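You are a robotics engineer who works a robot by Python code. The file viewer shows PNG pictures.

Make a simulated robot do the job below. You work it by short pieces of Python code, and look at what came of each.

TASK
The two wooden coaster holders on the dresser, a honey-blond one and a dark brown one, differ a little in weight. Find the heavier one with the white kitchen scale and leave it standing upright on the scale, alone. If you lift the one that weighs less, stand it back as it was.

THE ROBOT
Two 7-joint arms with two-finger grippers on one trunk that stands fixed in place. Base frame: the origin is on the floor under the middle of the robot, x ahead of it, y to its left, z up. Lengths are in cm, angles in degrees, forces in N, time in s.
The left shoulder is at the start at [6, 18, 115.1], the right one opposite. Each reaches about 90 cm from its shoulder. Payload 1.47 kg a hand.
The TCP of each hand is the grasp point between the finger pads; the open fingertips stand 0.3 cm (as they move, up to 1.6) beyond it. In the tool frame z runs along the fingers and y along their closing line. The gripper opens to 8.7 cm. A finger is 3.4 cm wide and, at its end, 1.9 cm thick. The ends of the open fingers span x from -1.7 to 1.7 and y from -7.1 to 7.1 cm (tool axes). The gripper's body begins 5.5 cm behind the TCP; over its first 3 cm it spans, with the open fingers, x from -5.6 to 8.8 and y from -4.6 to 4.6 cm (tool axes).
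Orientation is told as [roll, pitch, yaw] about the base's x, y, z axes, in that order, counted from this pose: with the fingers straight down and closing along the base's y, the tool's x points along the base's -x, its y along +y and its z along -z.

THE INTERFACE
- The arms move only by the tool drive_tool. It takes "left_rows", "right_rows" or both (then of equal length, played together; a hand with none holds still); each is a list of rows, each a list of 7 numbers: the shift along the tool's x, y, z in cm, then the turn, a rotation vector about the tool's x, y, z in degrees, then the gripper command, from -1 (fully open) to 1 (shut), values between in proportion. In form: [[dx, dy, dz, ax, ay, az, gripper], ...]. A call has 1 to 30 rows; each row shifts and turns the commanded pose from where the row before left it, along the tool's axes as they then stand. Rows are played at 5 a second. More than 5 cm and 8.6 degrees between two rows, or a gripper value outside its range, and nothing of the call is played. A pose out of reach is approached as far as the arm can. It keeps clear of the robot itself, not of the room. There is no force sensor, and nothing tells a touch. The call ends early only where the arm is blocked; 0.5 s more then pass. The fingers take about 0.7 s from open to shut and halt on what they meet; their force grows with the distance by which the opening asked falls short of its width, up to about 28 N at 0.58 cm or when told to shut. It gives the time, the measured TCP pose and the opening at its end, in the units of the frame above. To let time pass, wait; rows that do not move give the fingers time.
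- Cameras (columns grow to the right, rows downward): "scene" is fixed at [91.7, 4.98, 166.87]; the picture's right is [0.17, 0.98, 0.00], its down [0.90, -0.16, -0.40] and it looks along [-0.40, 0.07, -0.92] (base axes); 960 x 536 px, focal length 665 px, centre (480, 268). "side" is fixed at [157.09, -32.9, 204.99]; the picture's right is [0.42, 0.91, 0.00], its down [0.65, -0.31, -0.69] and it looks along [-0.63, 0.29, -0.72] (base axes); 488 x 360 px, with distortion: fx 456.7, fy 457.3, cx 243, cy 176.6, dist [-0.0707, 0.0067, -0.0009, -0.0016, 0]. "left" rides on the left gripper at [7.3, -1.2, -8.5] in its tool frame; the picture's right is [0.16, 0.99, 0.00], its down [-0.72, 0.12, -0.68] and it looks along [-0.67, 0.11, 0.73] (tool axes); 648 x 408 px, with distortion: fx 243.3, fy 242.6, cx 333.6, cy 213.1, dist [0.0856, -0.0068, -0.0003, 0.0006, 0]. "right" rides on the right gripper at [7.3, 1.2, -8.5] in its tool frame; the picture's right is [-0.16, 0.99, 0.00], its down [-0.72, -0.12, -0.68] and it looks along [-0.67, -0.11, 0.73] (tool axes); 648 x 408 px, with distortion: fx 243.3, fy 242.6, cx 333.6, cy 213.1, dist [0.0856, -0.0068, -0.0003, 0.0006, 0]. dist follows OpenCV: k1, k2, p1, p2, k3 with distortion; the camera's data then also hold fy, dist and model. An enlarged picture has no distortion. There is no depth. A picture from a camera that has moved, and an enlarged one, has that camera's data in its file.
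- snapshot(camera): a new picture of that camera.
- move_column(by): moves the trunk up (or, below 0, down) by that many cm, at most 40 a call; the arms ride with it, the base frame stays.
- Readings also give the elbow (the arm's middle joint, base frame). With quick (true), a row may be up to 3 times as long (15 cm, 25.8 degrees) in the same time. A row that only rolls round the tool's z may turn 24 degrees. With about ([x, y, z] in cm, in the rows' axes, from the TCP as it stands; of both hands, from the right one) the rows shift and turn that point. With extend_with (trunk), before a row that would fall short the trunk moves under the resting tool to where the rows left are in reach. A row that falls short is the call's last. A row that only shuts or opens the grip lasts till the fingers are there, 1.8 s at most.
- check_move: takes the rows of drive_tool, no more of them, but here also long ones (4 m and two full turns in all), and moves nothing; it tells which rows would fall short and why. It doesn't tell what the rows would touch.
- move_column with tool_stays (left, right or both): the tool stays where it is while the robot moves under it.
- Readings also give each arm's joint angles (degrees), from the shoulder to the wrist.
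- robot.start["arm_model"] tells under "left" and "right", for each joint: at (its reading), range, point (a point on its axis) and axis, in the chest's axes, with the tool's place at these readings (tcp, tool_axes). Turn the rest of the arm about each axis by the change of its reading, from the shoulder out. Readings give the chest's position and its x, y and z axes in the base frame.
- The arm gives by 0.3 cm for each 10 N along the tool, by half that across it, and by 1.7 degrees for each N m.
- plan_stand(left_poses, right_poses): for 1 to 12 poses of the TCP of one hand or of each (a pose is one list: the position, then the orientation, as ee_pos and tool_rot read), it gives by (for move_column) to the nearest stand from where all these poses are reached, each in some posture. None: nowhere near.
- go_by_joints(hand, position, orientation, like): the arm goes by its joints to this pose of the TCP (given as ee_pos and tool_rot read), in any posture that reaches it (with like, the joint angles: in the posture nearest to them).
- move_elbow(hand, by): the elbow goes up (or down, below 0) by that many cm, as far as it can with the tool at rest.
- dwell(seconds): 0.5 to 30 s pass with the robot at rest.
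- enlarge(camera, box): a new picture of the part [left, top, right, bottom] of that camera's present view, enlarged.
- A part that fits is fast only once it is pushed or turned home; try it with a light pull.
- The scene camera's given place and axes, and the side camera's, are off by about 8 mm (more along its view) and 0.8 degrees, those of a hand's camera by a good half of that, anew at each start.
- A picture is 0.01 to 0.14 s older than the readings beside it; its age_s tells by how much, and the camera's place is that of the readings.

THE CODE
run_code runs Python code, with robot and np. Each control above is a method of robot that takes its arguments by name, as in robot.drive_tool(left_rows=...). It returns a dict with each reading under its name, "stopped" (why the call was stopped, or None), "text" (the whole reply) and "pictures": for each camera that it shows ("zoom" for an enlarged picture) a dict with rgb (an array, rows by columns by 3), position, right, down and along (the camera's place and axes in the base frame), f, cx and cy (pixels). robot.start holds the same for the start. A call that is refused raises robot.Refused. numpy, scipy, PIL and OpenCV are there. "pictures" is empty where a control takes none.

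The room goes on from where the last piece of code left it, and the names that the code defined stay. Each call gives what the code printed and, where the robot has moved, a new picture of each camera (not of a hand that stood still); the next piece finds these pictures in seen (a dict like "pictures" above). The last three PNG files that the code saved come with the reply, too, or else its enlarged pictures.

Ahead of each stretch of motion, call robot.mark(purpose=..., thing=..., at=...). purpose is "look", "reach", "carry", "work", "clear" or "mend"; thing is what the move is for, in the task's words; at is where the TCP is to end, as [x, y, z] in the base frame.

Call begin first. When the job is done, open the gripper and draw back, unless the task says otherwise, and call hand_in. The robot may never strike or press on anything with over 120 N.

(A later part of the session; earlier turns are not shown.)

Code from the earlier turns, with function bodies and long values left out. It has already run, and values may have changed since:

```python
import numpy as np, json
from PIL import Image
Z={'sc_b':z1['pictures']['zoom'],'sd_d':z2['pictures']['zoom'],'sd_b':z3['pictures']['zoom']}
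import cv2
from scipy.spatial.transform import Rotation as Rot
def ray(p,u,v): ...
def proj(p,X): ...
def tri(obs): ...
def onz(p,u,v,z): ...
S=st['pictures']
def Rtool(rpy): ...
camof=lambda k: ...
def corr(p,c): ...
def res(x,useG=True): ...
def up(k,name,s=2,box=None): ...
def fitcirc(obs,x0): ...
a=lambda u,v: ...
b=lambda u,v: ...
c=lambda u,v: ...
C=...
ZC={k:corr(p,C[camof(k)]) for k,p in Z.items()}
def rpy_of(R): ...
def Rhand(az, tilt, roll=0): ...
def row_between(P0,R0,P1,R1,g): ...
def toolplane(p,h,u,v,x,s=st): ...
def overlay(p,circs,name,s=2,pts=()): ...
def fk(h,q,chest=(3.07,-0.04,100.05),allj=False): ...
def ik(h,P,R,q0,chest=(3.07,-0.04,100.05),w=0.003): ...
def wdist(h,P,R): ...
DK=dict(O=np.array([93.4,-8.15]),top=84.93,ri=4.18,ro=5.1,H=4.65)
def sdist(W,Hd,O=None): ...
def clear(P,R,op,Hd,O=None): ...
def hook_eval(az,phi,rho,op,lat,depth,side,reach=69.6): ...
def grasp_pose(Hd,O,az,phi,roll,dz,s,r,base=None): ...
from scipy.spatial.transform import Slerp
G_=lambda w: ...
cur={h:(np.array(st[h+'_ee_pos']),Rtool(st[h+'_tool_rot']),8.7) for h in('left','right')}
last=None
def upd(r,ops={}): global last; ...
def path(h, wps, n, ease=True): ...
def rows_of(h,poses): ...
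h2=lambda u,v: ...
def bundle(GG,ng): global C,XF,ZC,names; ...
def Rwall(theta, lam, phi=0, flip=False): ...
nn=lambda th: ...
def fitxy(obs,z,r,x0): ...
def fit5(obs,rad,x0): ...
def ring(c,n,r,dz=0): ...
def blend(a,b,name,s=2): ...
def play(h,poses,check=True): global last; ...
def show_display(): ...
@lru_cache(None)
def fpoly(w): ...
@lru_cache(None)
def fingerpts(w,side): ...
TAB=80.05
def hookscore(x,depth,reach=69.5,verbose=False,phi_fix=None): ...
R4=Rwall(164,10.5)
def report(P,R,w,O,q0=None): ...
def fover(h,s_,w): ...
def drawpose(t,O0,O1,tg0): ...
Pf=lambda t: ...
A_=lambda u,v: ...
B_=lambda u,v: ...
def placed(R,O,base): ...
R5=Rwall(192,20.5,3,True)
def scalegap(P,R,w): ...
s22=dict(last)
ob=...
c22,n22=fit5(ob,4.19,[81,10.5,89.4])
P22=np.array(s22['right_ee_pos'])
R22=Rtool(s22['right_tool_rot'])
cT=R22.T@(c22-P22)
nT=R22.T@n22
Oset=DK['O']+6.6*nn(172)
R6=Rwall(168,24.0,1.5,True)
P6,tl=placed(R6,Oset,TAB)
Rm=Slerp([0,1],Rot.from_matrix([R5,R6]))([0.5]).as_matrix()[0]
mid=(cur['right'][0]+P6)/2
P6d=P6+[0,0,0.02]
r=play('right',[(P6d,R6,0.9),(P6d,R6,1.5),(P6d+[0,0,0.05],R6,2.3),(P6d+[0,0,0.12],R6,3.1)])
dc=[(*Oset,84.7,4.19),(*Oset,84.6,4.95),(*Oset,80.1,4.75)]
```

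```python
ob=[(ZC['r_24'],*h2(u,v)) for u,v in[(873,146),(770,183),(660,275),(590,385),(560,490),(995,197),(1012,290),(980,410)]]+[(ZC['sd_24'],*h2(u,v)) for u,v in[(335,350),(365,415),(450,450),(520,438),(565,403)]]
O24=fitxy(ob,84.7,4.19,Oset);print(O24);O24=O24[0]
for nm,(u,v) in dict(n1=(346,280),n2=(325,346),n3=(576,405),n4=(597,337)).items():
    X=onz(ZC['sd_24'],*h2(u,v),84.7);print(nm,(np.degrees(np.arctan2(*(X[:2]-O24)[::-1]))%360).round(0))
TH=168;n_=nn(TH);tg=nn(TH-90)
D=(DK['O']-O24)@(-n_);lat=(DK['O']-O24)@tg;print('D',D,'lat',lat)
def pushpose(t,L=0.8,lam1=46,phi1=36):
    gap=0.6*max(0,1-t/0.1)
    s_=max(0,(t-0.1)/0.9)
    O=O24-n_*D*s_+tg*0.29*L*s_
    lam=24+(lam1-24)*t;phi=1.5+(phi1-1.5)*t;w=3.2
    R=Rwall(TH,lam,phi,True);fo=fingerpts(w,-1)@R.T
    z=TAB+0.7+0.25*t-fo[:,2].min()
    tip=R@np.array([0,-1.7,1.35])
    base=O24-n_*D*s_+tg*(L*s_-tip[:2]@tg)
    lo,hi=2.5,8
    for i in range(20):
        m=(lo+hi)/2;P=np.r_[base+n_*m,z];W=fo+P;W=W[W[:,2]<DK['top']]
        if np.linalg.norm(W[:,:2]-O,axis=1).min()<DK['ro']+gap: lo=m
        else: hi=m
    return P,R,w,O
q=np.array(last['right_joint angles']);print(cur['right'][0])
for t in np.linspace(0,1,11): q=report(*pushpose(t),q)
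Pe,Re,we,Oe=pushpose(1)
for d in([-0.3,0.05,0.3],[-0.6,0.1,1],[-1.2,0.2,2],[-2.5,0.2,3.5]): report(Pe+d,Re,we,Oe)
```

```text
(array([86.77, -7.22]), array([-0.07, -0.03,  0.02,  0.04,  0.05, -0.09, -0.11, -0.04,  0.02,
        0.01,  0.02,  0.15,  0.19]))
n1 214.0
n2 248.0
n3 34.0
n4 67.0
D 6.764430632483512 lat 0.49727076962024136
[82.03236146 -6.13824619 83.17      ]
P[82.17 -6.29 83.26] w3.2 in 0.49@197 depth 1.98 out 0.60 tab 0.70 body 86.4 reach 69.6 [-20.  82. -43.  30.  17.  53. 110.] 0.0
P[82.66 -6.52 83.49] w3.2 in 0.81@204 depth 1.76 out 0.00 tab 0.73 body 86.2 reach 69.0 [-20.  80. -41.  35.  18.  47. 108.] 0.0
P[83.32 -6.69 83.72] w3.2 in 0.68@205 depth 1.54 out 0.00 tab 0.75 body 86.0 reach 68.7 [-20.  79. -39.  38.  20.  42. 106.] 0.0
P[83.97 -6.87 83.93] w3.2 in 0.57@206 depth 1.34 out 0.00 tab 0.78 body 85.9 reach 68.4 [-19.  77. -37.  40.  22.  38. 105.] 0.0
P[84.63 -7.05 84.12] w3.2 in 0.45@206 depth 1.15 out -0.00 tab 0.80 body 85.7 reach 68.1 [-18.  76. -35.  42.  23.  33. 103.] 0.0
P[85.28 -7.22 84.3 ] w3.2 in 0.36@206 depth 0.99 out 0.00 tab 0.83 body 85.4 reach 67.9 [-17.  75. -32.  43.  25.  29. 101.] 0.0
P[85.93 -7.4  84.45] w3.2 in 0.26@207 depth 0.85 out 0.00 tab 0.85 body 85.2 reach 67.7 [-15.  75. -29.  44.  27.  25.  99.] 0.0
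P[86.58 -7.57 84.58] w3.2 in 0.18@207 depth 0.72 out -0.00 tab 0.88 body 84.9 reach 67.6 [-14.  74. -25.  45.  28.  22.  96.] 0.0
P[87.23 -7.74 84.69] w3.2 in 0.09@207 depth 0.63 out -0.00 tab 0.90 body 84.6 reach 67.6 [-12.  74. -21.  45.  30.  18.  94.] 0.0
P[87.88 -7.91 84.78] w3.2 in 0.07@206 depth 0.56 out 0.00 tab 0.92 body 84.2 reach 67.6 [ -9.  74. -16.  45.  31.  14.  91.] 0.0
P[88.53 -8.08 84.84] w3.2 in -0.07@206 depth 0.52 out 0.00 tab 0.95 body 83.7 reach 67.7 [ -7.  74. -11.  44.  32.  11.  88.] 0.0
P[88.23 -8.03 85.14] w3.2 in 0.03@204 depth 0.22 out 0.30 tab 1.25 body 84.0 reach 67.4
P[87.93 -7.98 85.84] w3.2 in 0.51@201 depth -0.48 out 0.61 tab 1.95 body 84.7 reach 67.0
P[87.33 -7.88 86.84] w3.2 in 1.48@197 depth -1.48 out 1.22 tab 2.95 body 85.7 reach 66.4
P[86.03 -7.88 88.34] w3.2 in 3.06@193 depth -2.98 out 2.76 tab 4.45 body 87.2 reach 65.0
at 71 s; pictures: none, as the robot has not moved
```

```python
def pushpose(t,L=0.9,lam1=42,phi1=25,w1=3.4,up1=0.7):
    gap=0.65*max(0,1-t/0.1)
    s_=max(0,(t-0.1)/0.9)
    O=O24-n_*D*s_+tg*0.29*L*s_
    lam=24+(lam1-24)*t;phi=1.5+(phi1-1.5)*t;w=round(3.25+(w1-3.25)*t,2)
    R=Rwall(TH,lam,phi,True);fo=fingerpts(w,-1)@R.T
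    z=TAB+0.65+up1*t-fo[:,2].min()
    tip=R@np.array([0,-1.7,1.35])
    base=O24-n_*D*s_+tg*(0.08+L*s_-tip[:2]@tg)
    lo,hi=2.5,8
    for i in range(20):
        m=(lo+hi)/2;P=np.r_[base+n_*m,z];W=fo+P;W=W[W[:,2]<DK['top']]
        if np.linalg.norm(W[:,:2]-O,axis=1).min()<DK['ro']+gap: lo=m
        else: hi=m
    return P,R,w,O
for kw in(dict(lam1=42,phi1=25),dict(lam1=40,phi1=32),dict(lam1=45,phi1=20),dict(lam1=43,phi1=27,up1=0.9)):
    print(kw)
    for t in(0.1,0.5,0.8,1): report(*pushpose(t,**kw))
```

```text
{'lam1': 42, 'phi1': 25}
P[82.73 -6.41 83.44] w3.27 in 0.95@203 depth 1.78 out 0.00 tab 0.72 body 86.3 reach 69.3
P[85.47 -6.93 84.33] w3.33 in 0.79@204 depth 0.86 out 0.00 tab 1.00 body 85.9 reach 69.1
P[87.51 -7.33 84.89] w3.37 in 0.79@204 depth 0.27 out 0.00 tab 1.21 body 85.6 reach 69.2
P[88.86 -7.59 85.21] w3.4 in 0.80@203 depth -0.07 out -0.00 tab 1.35 body 85.3 reach 69.4
{'lam1': 40, 'phi1': 32}
P[82.73 -6.44 83.45] w3.27 in 0.93@203 depth 1.80 out 0.00 tab 0.72 body 86.3 reach 69.3
P[85.48 -7.06 84.33] w3.33 in 0.69@206 depth 0.98 out 0.00 tab 1.00 body 85.9 reach 69.0
P[87.53 -7.52 84.85] w3.37 in 0.59@207 depth 0.50 out -0.00 tab 1.21 body 85.5 reach 69.1
P[88.89 -7.82 85.12] w3.4 in 0.53@207 depth 0.27 out 0.00 tab 1.35 body 84.9 reach 69.4
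{'lam1': 45, 'phi1': 20}
P[82.73 -6.4  83.45] w3.27 in 0.96@202 depth 1.75 out -0.00 tab 0.72 body 86.2 reach 69.3
P[85.43 -6.84 84.36] w3.33 in 0.86@201 depth 0.71 out -0.00 tab 1.00 body 85.9 reach 68.9
P[87.45 -7.18 84.95] w3.37 in 0.90@201 depth 0.01 out -0.00 tab 1.21 body 85.5 reach 68.9
P[88.79 -7.4  85.3 ] w3.4 in 1.01@200 depth -0.40 out -0.00 tab 1.35 body 85.2 reach 69.1
{'lam1': 43, 'phi1': 27, 'up1': 0.9}
P[82.73 -6.42 83.48] w3.27 in 0.95@203 depth 1.75 out 0.00 tab 0.74 body 86.3 reach 69.3
P[85.44 -6.97 84.47] w3.33 in 0.80@204 depth 0.72 out -0.00 tab 1.10 body 86.0 reach 68.8
P[87.47 -7.38 85.1 ] w3.37 in 0.82@204 depth 0.07 out 0.00 tab 1.37 body 85.6 reach 68.8
P[88.81 -7.65 85.45] w3.4 in 0.88@204 depth -0.29 out 0.00 tab 1.55 body 85.3 reach 69.0
at 71 s; pictures: none, as the robot has not moved
```

```python
kw=dict(lam1=45,phi1=20,up1=0.6)
n2=14;ts=np.arange(1,n2+1)/n2;ts=0.4*ts+0.6*(1-np.cos(np.pi*ts))/2
P0_,R0_,_,_=pushpose(0,**kw);d0=cur['right'][0]-P0_
ps=[]
for t in ts:
    P,R,w,O=pushpose(t,**kw);ps.append((P+d0*max(0,1-t/0.25),R,3.1))
robot.mark(purpose='work',thing='dark brown coaster holder',at=[float(x) for x in ps[-1][0].round(1)])
r=play('right',ps)
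if r:
    s25=dict(last);Z['r_25']=robot.enlarge(camera='right',box=[170,10,600,320])['pictures']['zoom']
    Z['sd_25']=robot.enlarge(camera='side',box=[185,255,265,325])['pictures']['zoom']
    for k in Z: ZC[k]=corr(Z[k],C[camof(k)])
    O=DK['O'];dc=[(*O,84.7,4.19),(*O,84.6,4.95),(*O,80.1,4.75)]
    overlay(ZC['r_25'],dc,'a.png',2);blend(Z['sd_d']['rgb'],Z['sd_25']['rgb'],'b.png',2)
```

```text
t 73.7 stopped None [88.78, -7.35, 85.42] [45.0, 20.1, -102.1] w 3.3 [-16.0, 80.4, -35.4, 34.8, 24.3, 22.8, 106.7] err [-0.01  0.05  0.22] [ 0.1 -0.  -0.1] chest [3.02, 0.05, 100.09]
at 74 s; pictures: scene, right, side, a.png, b.png
```

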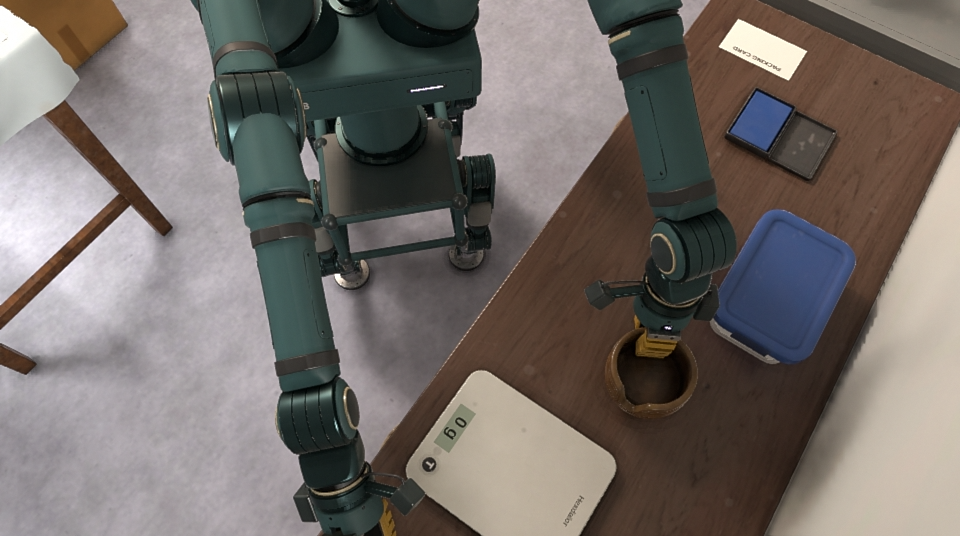

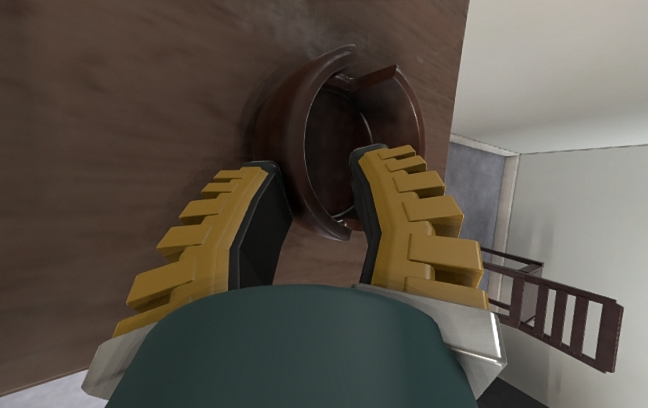

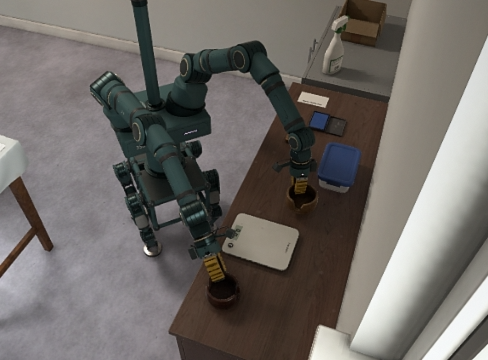

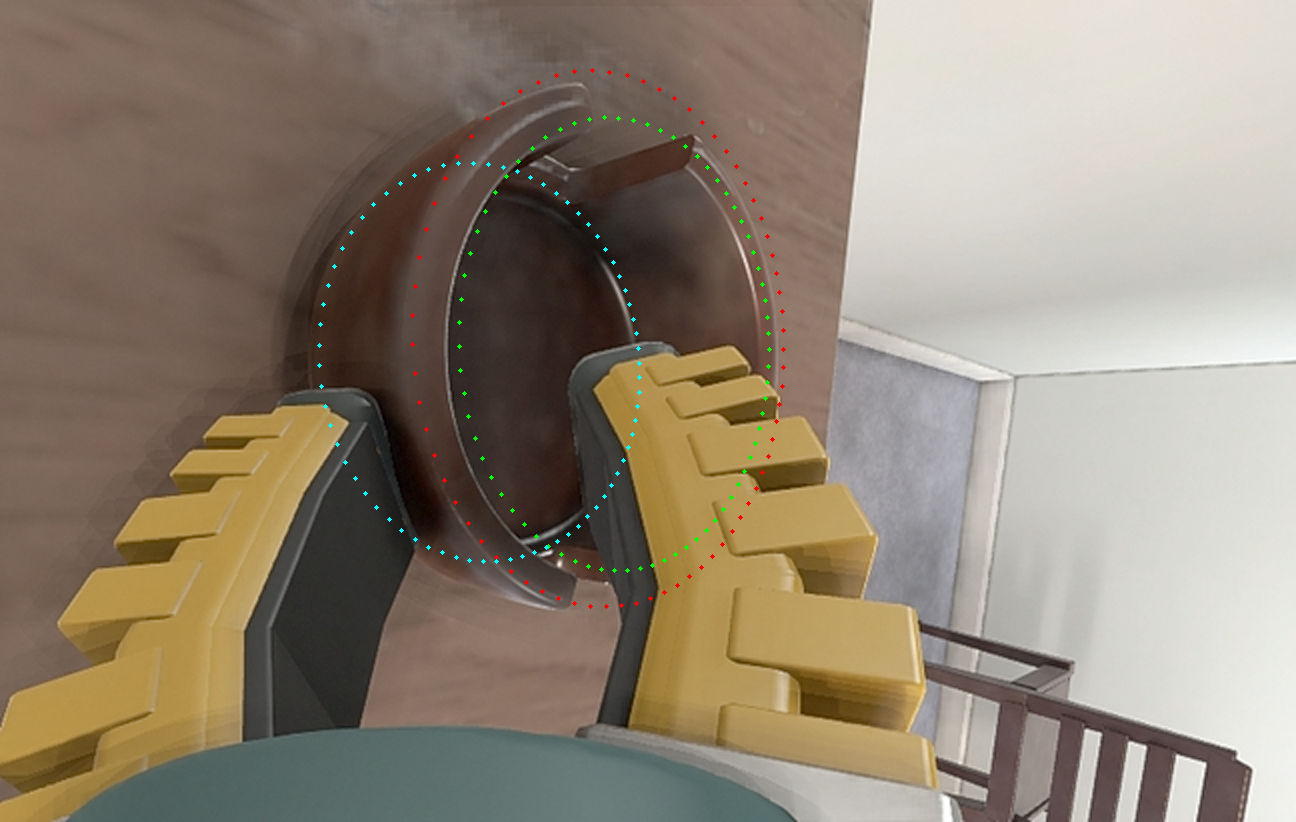

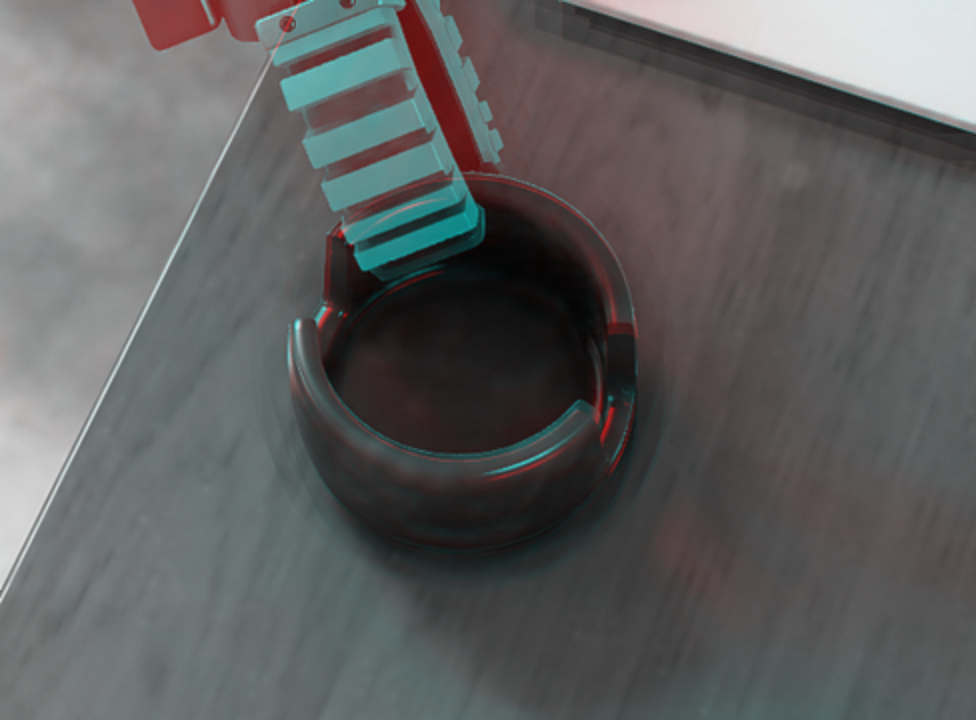

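```python
Pe,Re,_=cur['right'];Rend=Rwall(172,20,5,True);Pend=np.array([66,-15,98.])
robot.mark(purpose='clear',thing='dark brown coaster holder',at=[float(x) for x in Pend])
Rm=Slerp([0,1],Rot.from_matrix([Re,Rend]))([0.2]).as_matrix()[0]
r=play('right',path('right',[(Pe+[-1.3,0.2,1.5],Re,3.1),(Pe+[-5.5,-0.6,5.5],Rm,3.6),(Pend,Rend,8.7)],13))
Z['l_26']=robot.enlarge(camera='left',box=[60,0,500,310])['pictures']['zoom']
print('blond shift in hand',np.abs(cv2.phaseCorrelate(*[cv2.cvtColor(Z[k]['rgb'],cv2.COLOR_RGB2GRAY)[60:330,60:330].astype(np.float32) for k in('l_13','l_26')])[0]).round(2))
blend(Z['l_13']['rgb'],Z['l_26']['rgb'],'a.png',1)
```

```text
t 76.7 stopped None [65.79, -14.96, 98.12] [20.1, 5.2, -98.0] w 8.45 [-37.6, 40.3, -45.0, 88.5, 13.5, 40.6, 91.7] err [-0.21  0.04  0.12] [ 0.2 -0.1 -0. ] chest [3.02, 0.05, 100.1]
blond shift in hand [0.54 0.46]
at 77 s; pictures: scene, right, side, a.png
```

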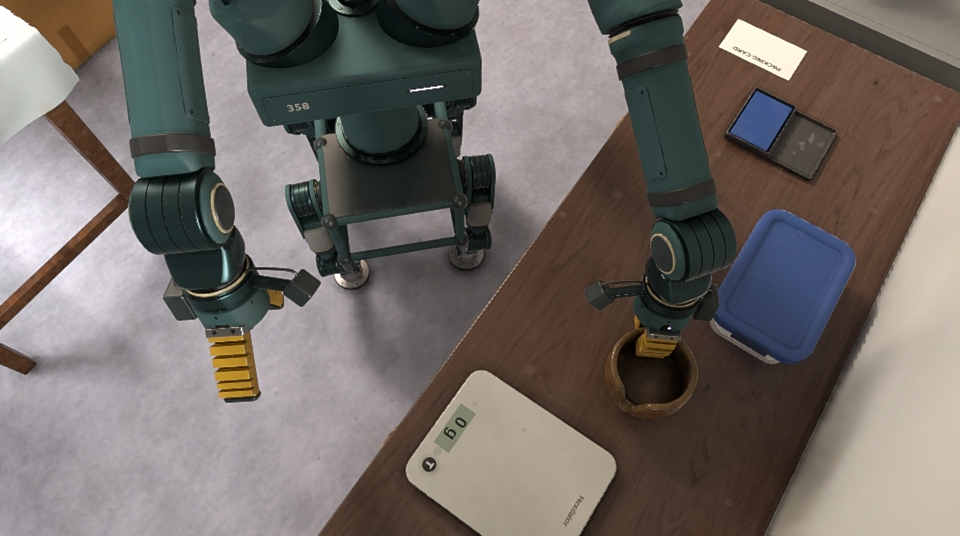

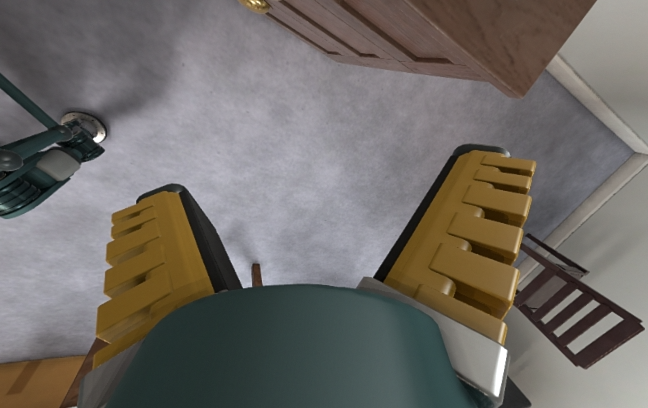

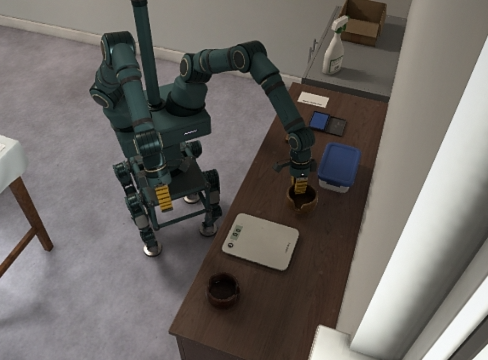

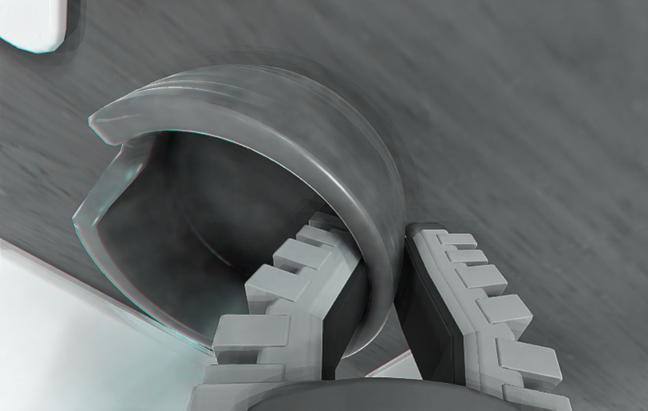

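```python
R7=Rwall(164,9.5);P7=np.r_[np.array([81.9,11.3])+5.0*nn(164),85.03];print(P7,wdist('left',P7,R7))
robot.mark(purpose='carry',thing='honey-blond coaster holder',at=[float(x) for x in P7.round(1)])
c0=cur['left'][0]
mid=(c0+P7)/2;mid[2]=88.3
a1=c0+(P7-c0)*0.15;a1[2]=87.6
r=play('left',path('left',[(a1,R4,0),(mid,R7,0),(P7+[-0.3,0.6,2.4],R7,0),(P7,R7,0)],18))
Z['l_27']=robot.enlarge(camera='left',box=[60,0,500,310])['pictures']['zoom']
z=robot.enlarge(camera='scene',box=[400,380,640,536])
```

```text
[77.09369152 12.67818678 85.03      ] 68.26945603640712
t 80.7 stopped None [77.11, 12.53, 85.11] [-9.7, -0.1, 73.9] w 0.1 [-10.3, 69.5, -16.7, 40.6, -2.7, 62.8, 78.7] err [ 0.02 -0.15  0.08] [ 0.  -0.2 -0.1] chest [2.99, 0.03, 100.11]
at 81 s; pictures: scene, left, side, 266_zoom.png, 267_zoom.png
```

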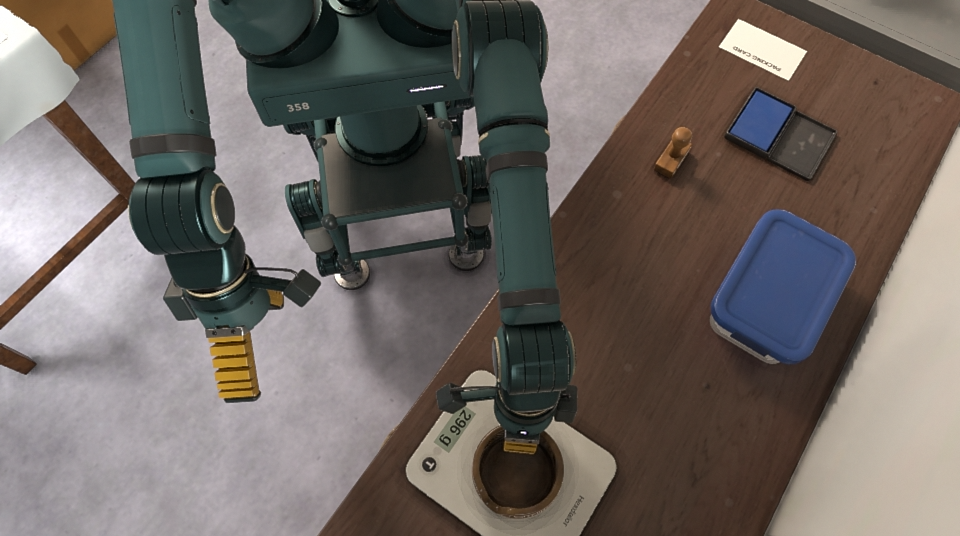

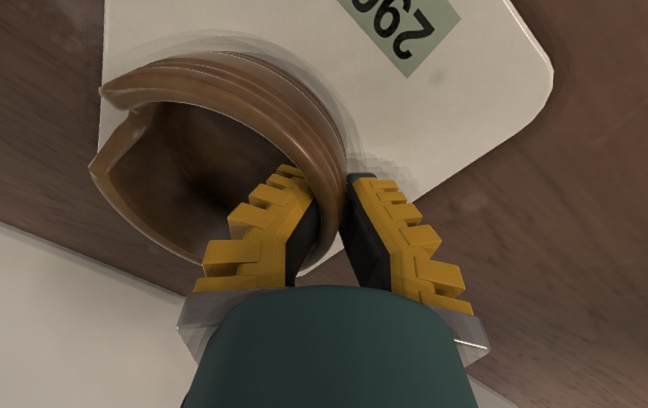

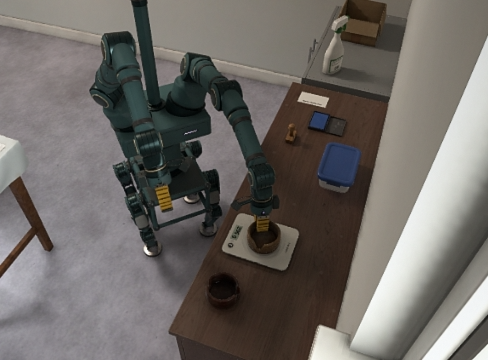

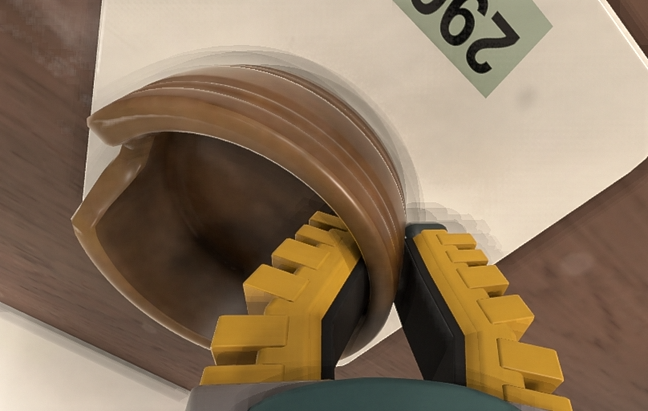

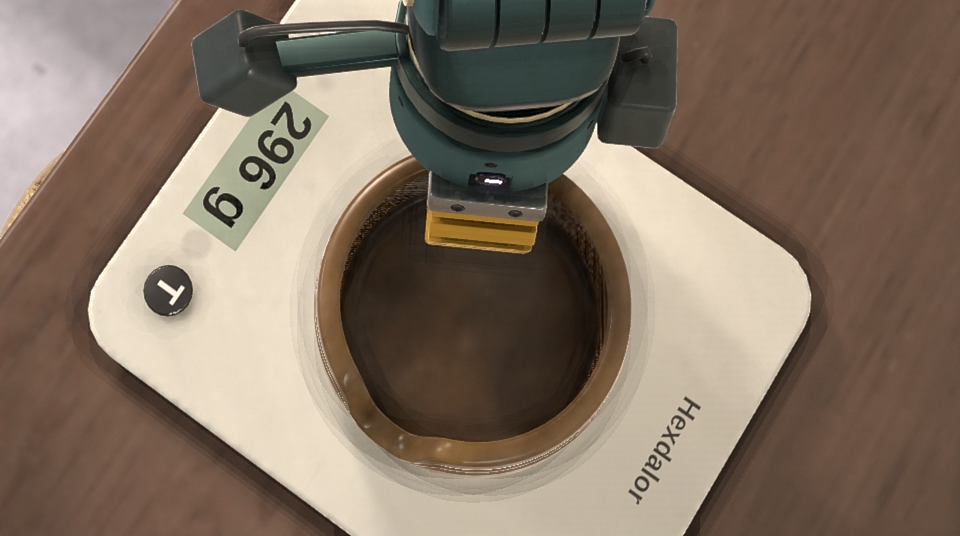

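```python
Pend=np.array([60,22,100.])
robot.mark(purpose='clear',thing='honey-blond coaster holder',at=[float(x) for x in Pend])
r=play('left',[(P7,R7,1.2),(P7,R7,2.4),(P7,R7,3.6)])
assert r['left_width']>3.0
r=play('left',path('left',[(P7+[-0.1,0,4.5],R7,3.6),(P7+[-2.0,0.9,8.5],R7,4.5),(Pend,R7,8.7)],13))
fin=robot.enlarge(camera='scene',box=[400,380,640,536])
s2_=robot.enlarge(camera='side',box=[185,255,265,325])['pictures']['zoom']
blend(Z['sd_d']['rgb'],s2_['rgb'],'a.png',1)
blend(S['scene']['rgb'],robot.snapshot(camera='scene')['pictures']['scene']['rgb'],'b.png',1)
Image.fromarray(fin['pictures']['zoom']['rgb']).save('c.png')
```

```text
t 82.2 stopped None [77.06, 12.56, 84.84] [-9.5, -0.1, 73.9] w 3.71 [-10.2, 69.8, -16.7, 40.1, -2.7, 63.1, 78.7] err [-0.03 -0.12 -0.19] [ 0.1 -0.  -0.1] chest [3.03, 0.04, 100.1]
t 85.3 stopped None [60.09, 21.94, 99.79] [-9.6, -0.3, 73.8] w 8.48 [-16.5, 27.2, -19.7, 90.8, -10.5, 54.1, 77.2] err [ 0.09 -0.06 -0.21] [ 0.3 -0.2 -0.2] chest [3.09, -0.02, 100.07]
at 85 s; pictures: scene, left, side, a.png, b.png, c.png
```

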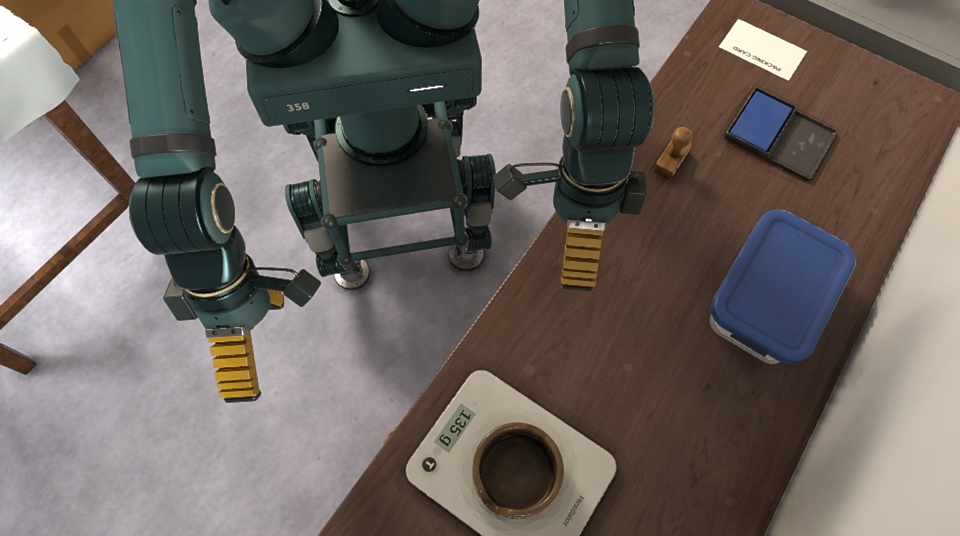

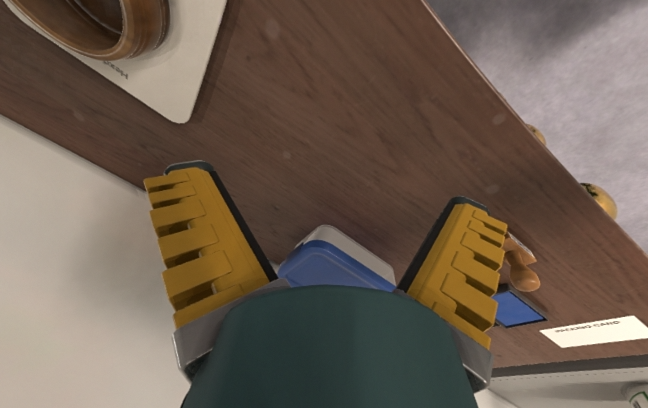

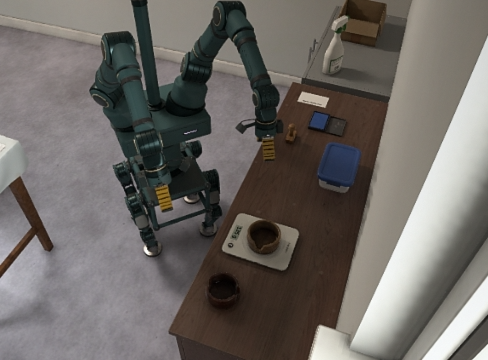

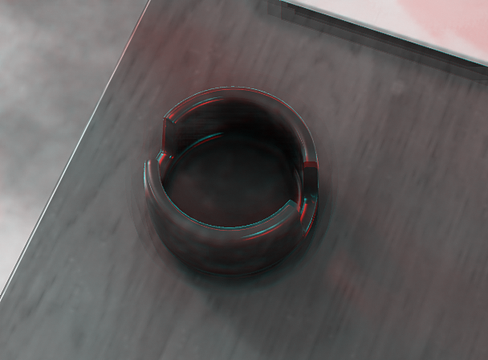

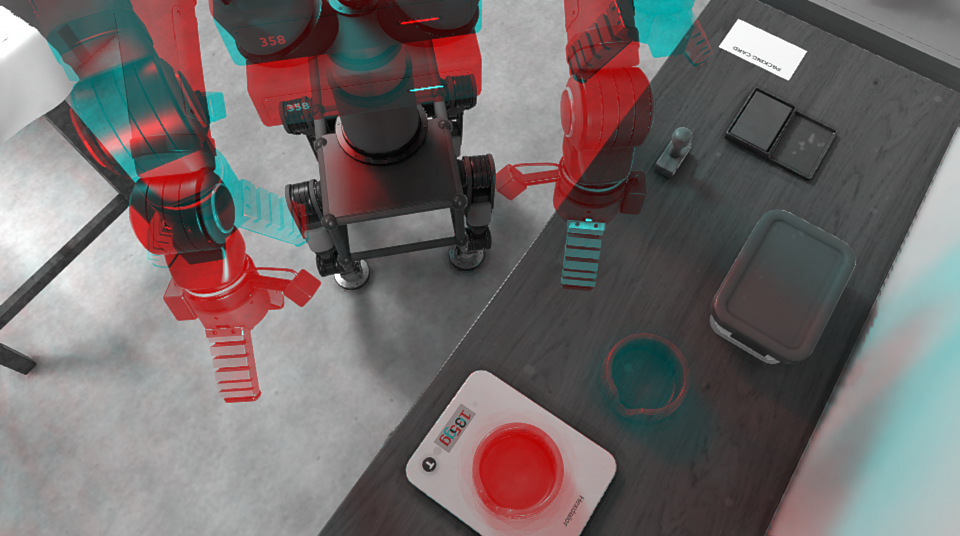

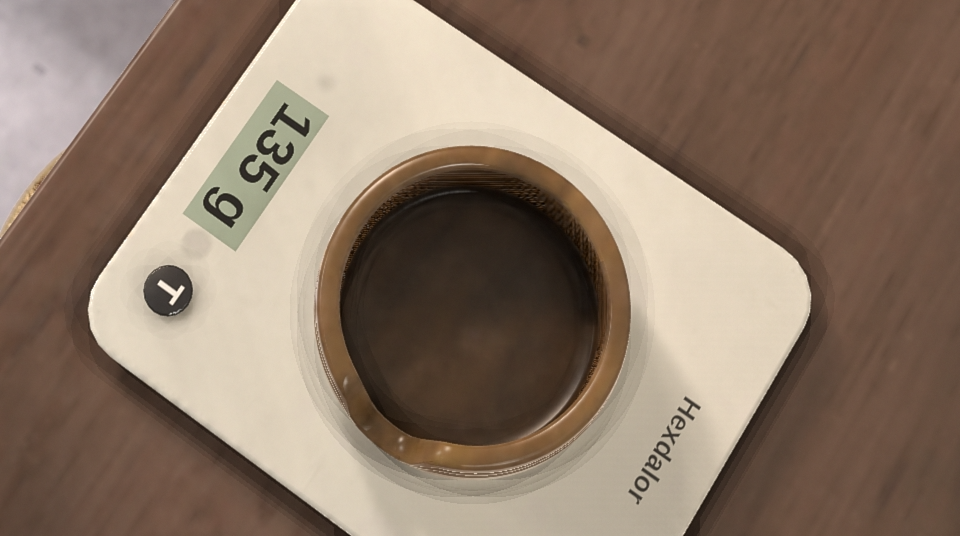

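Request:
hand_in()

```text
Handed in.
```

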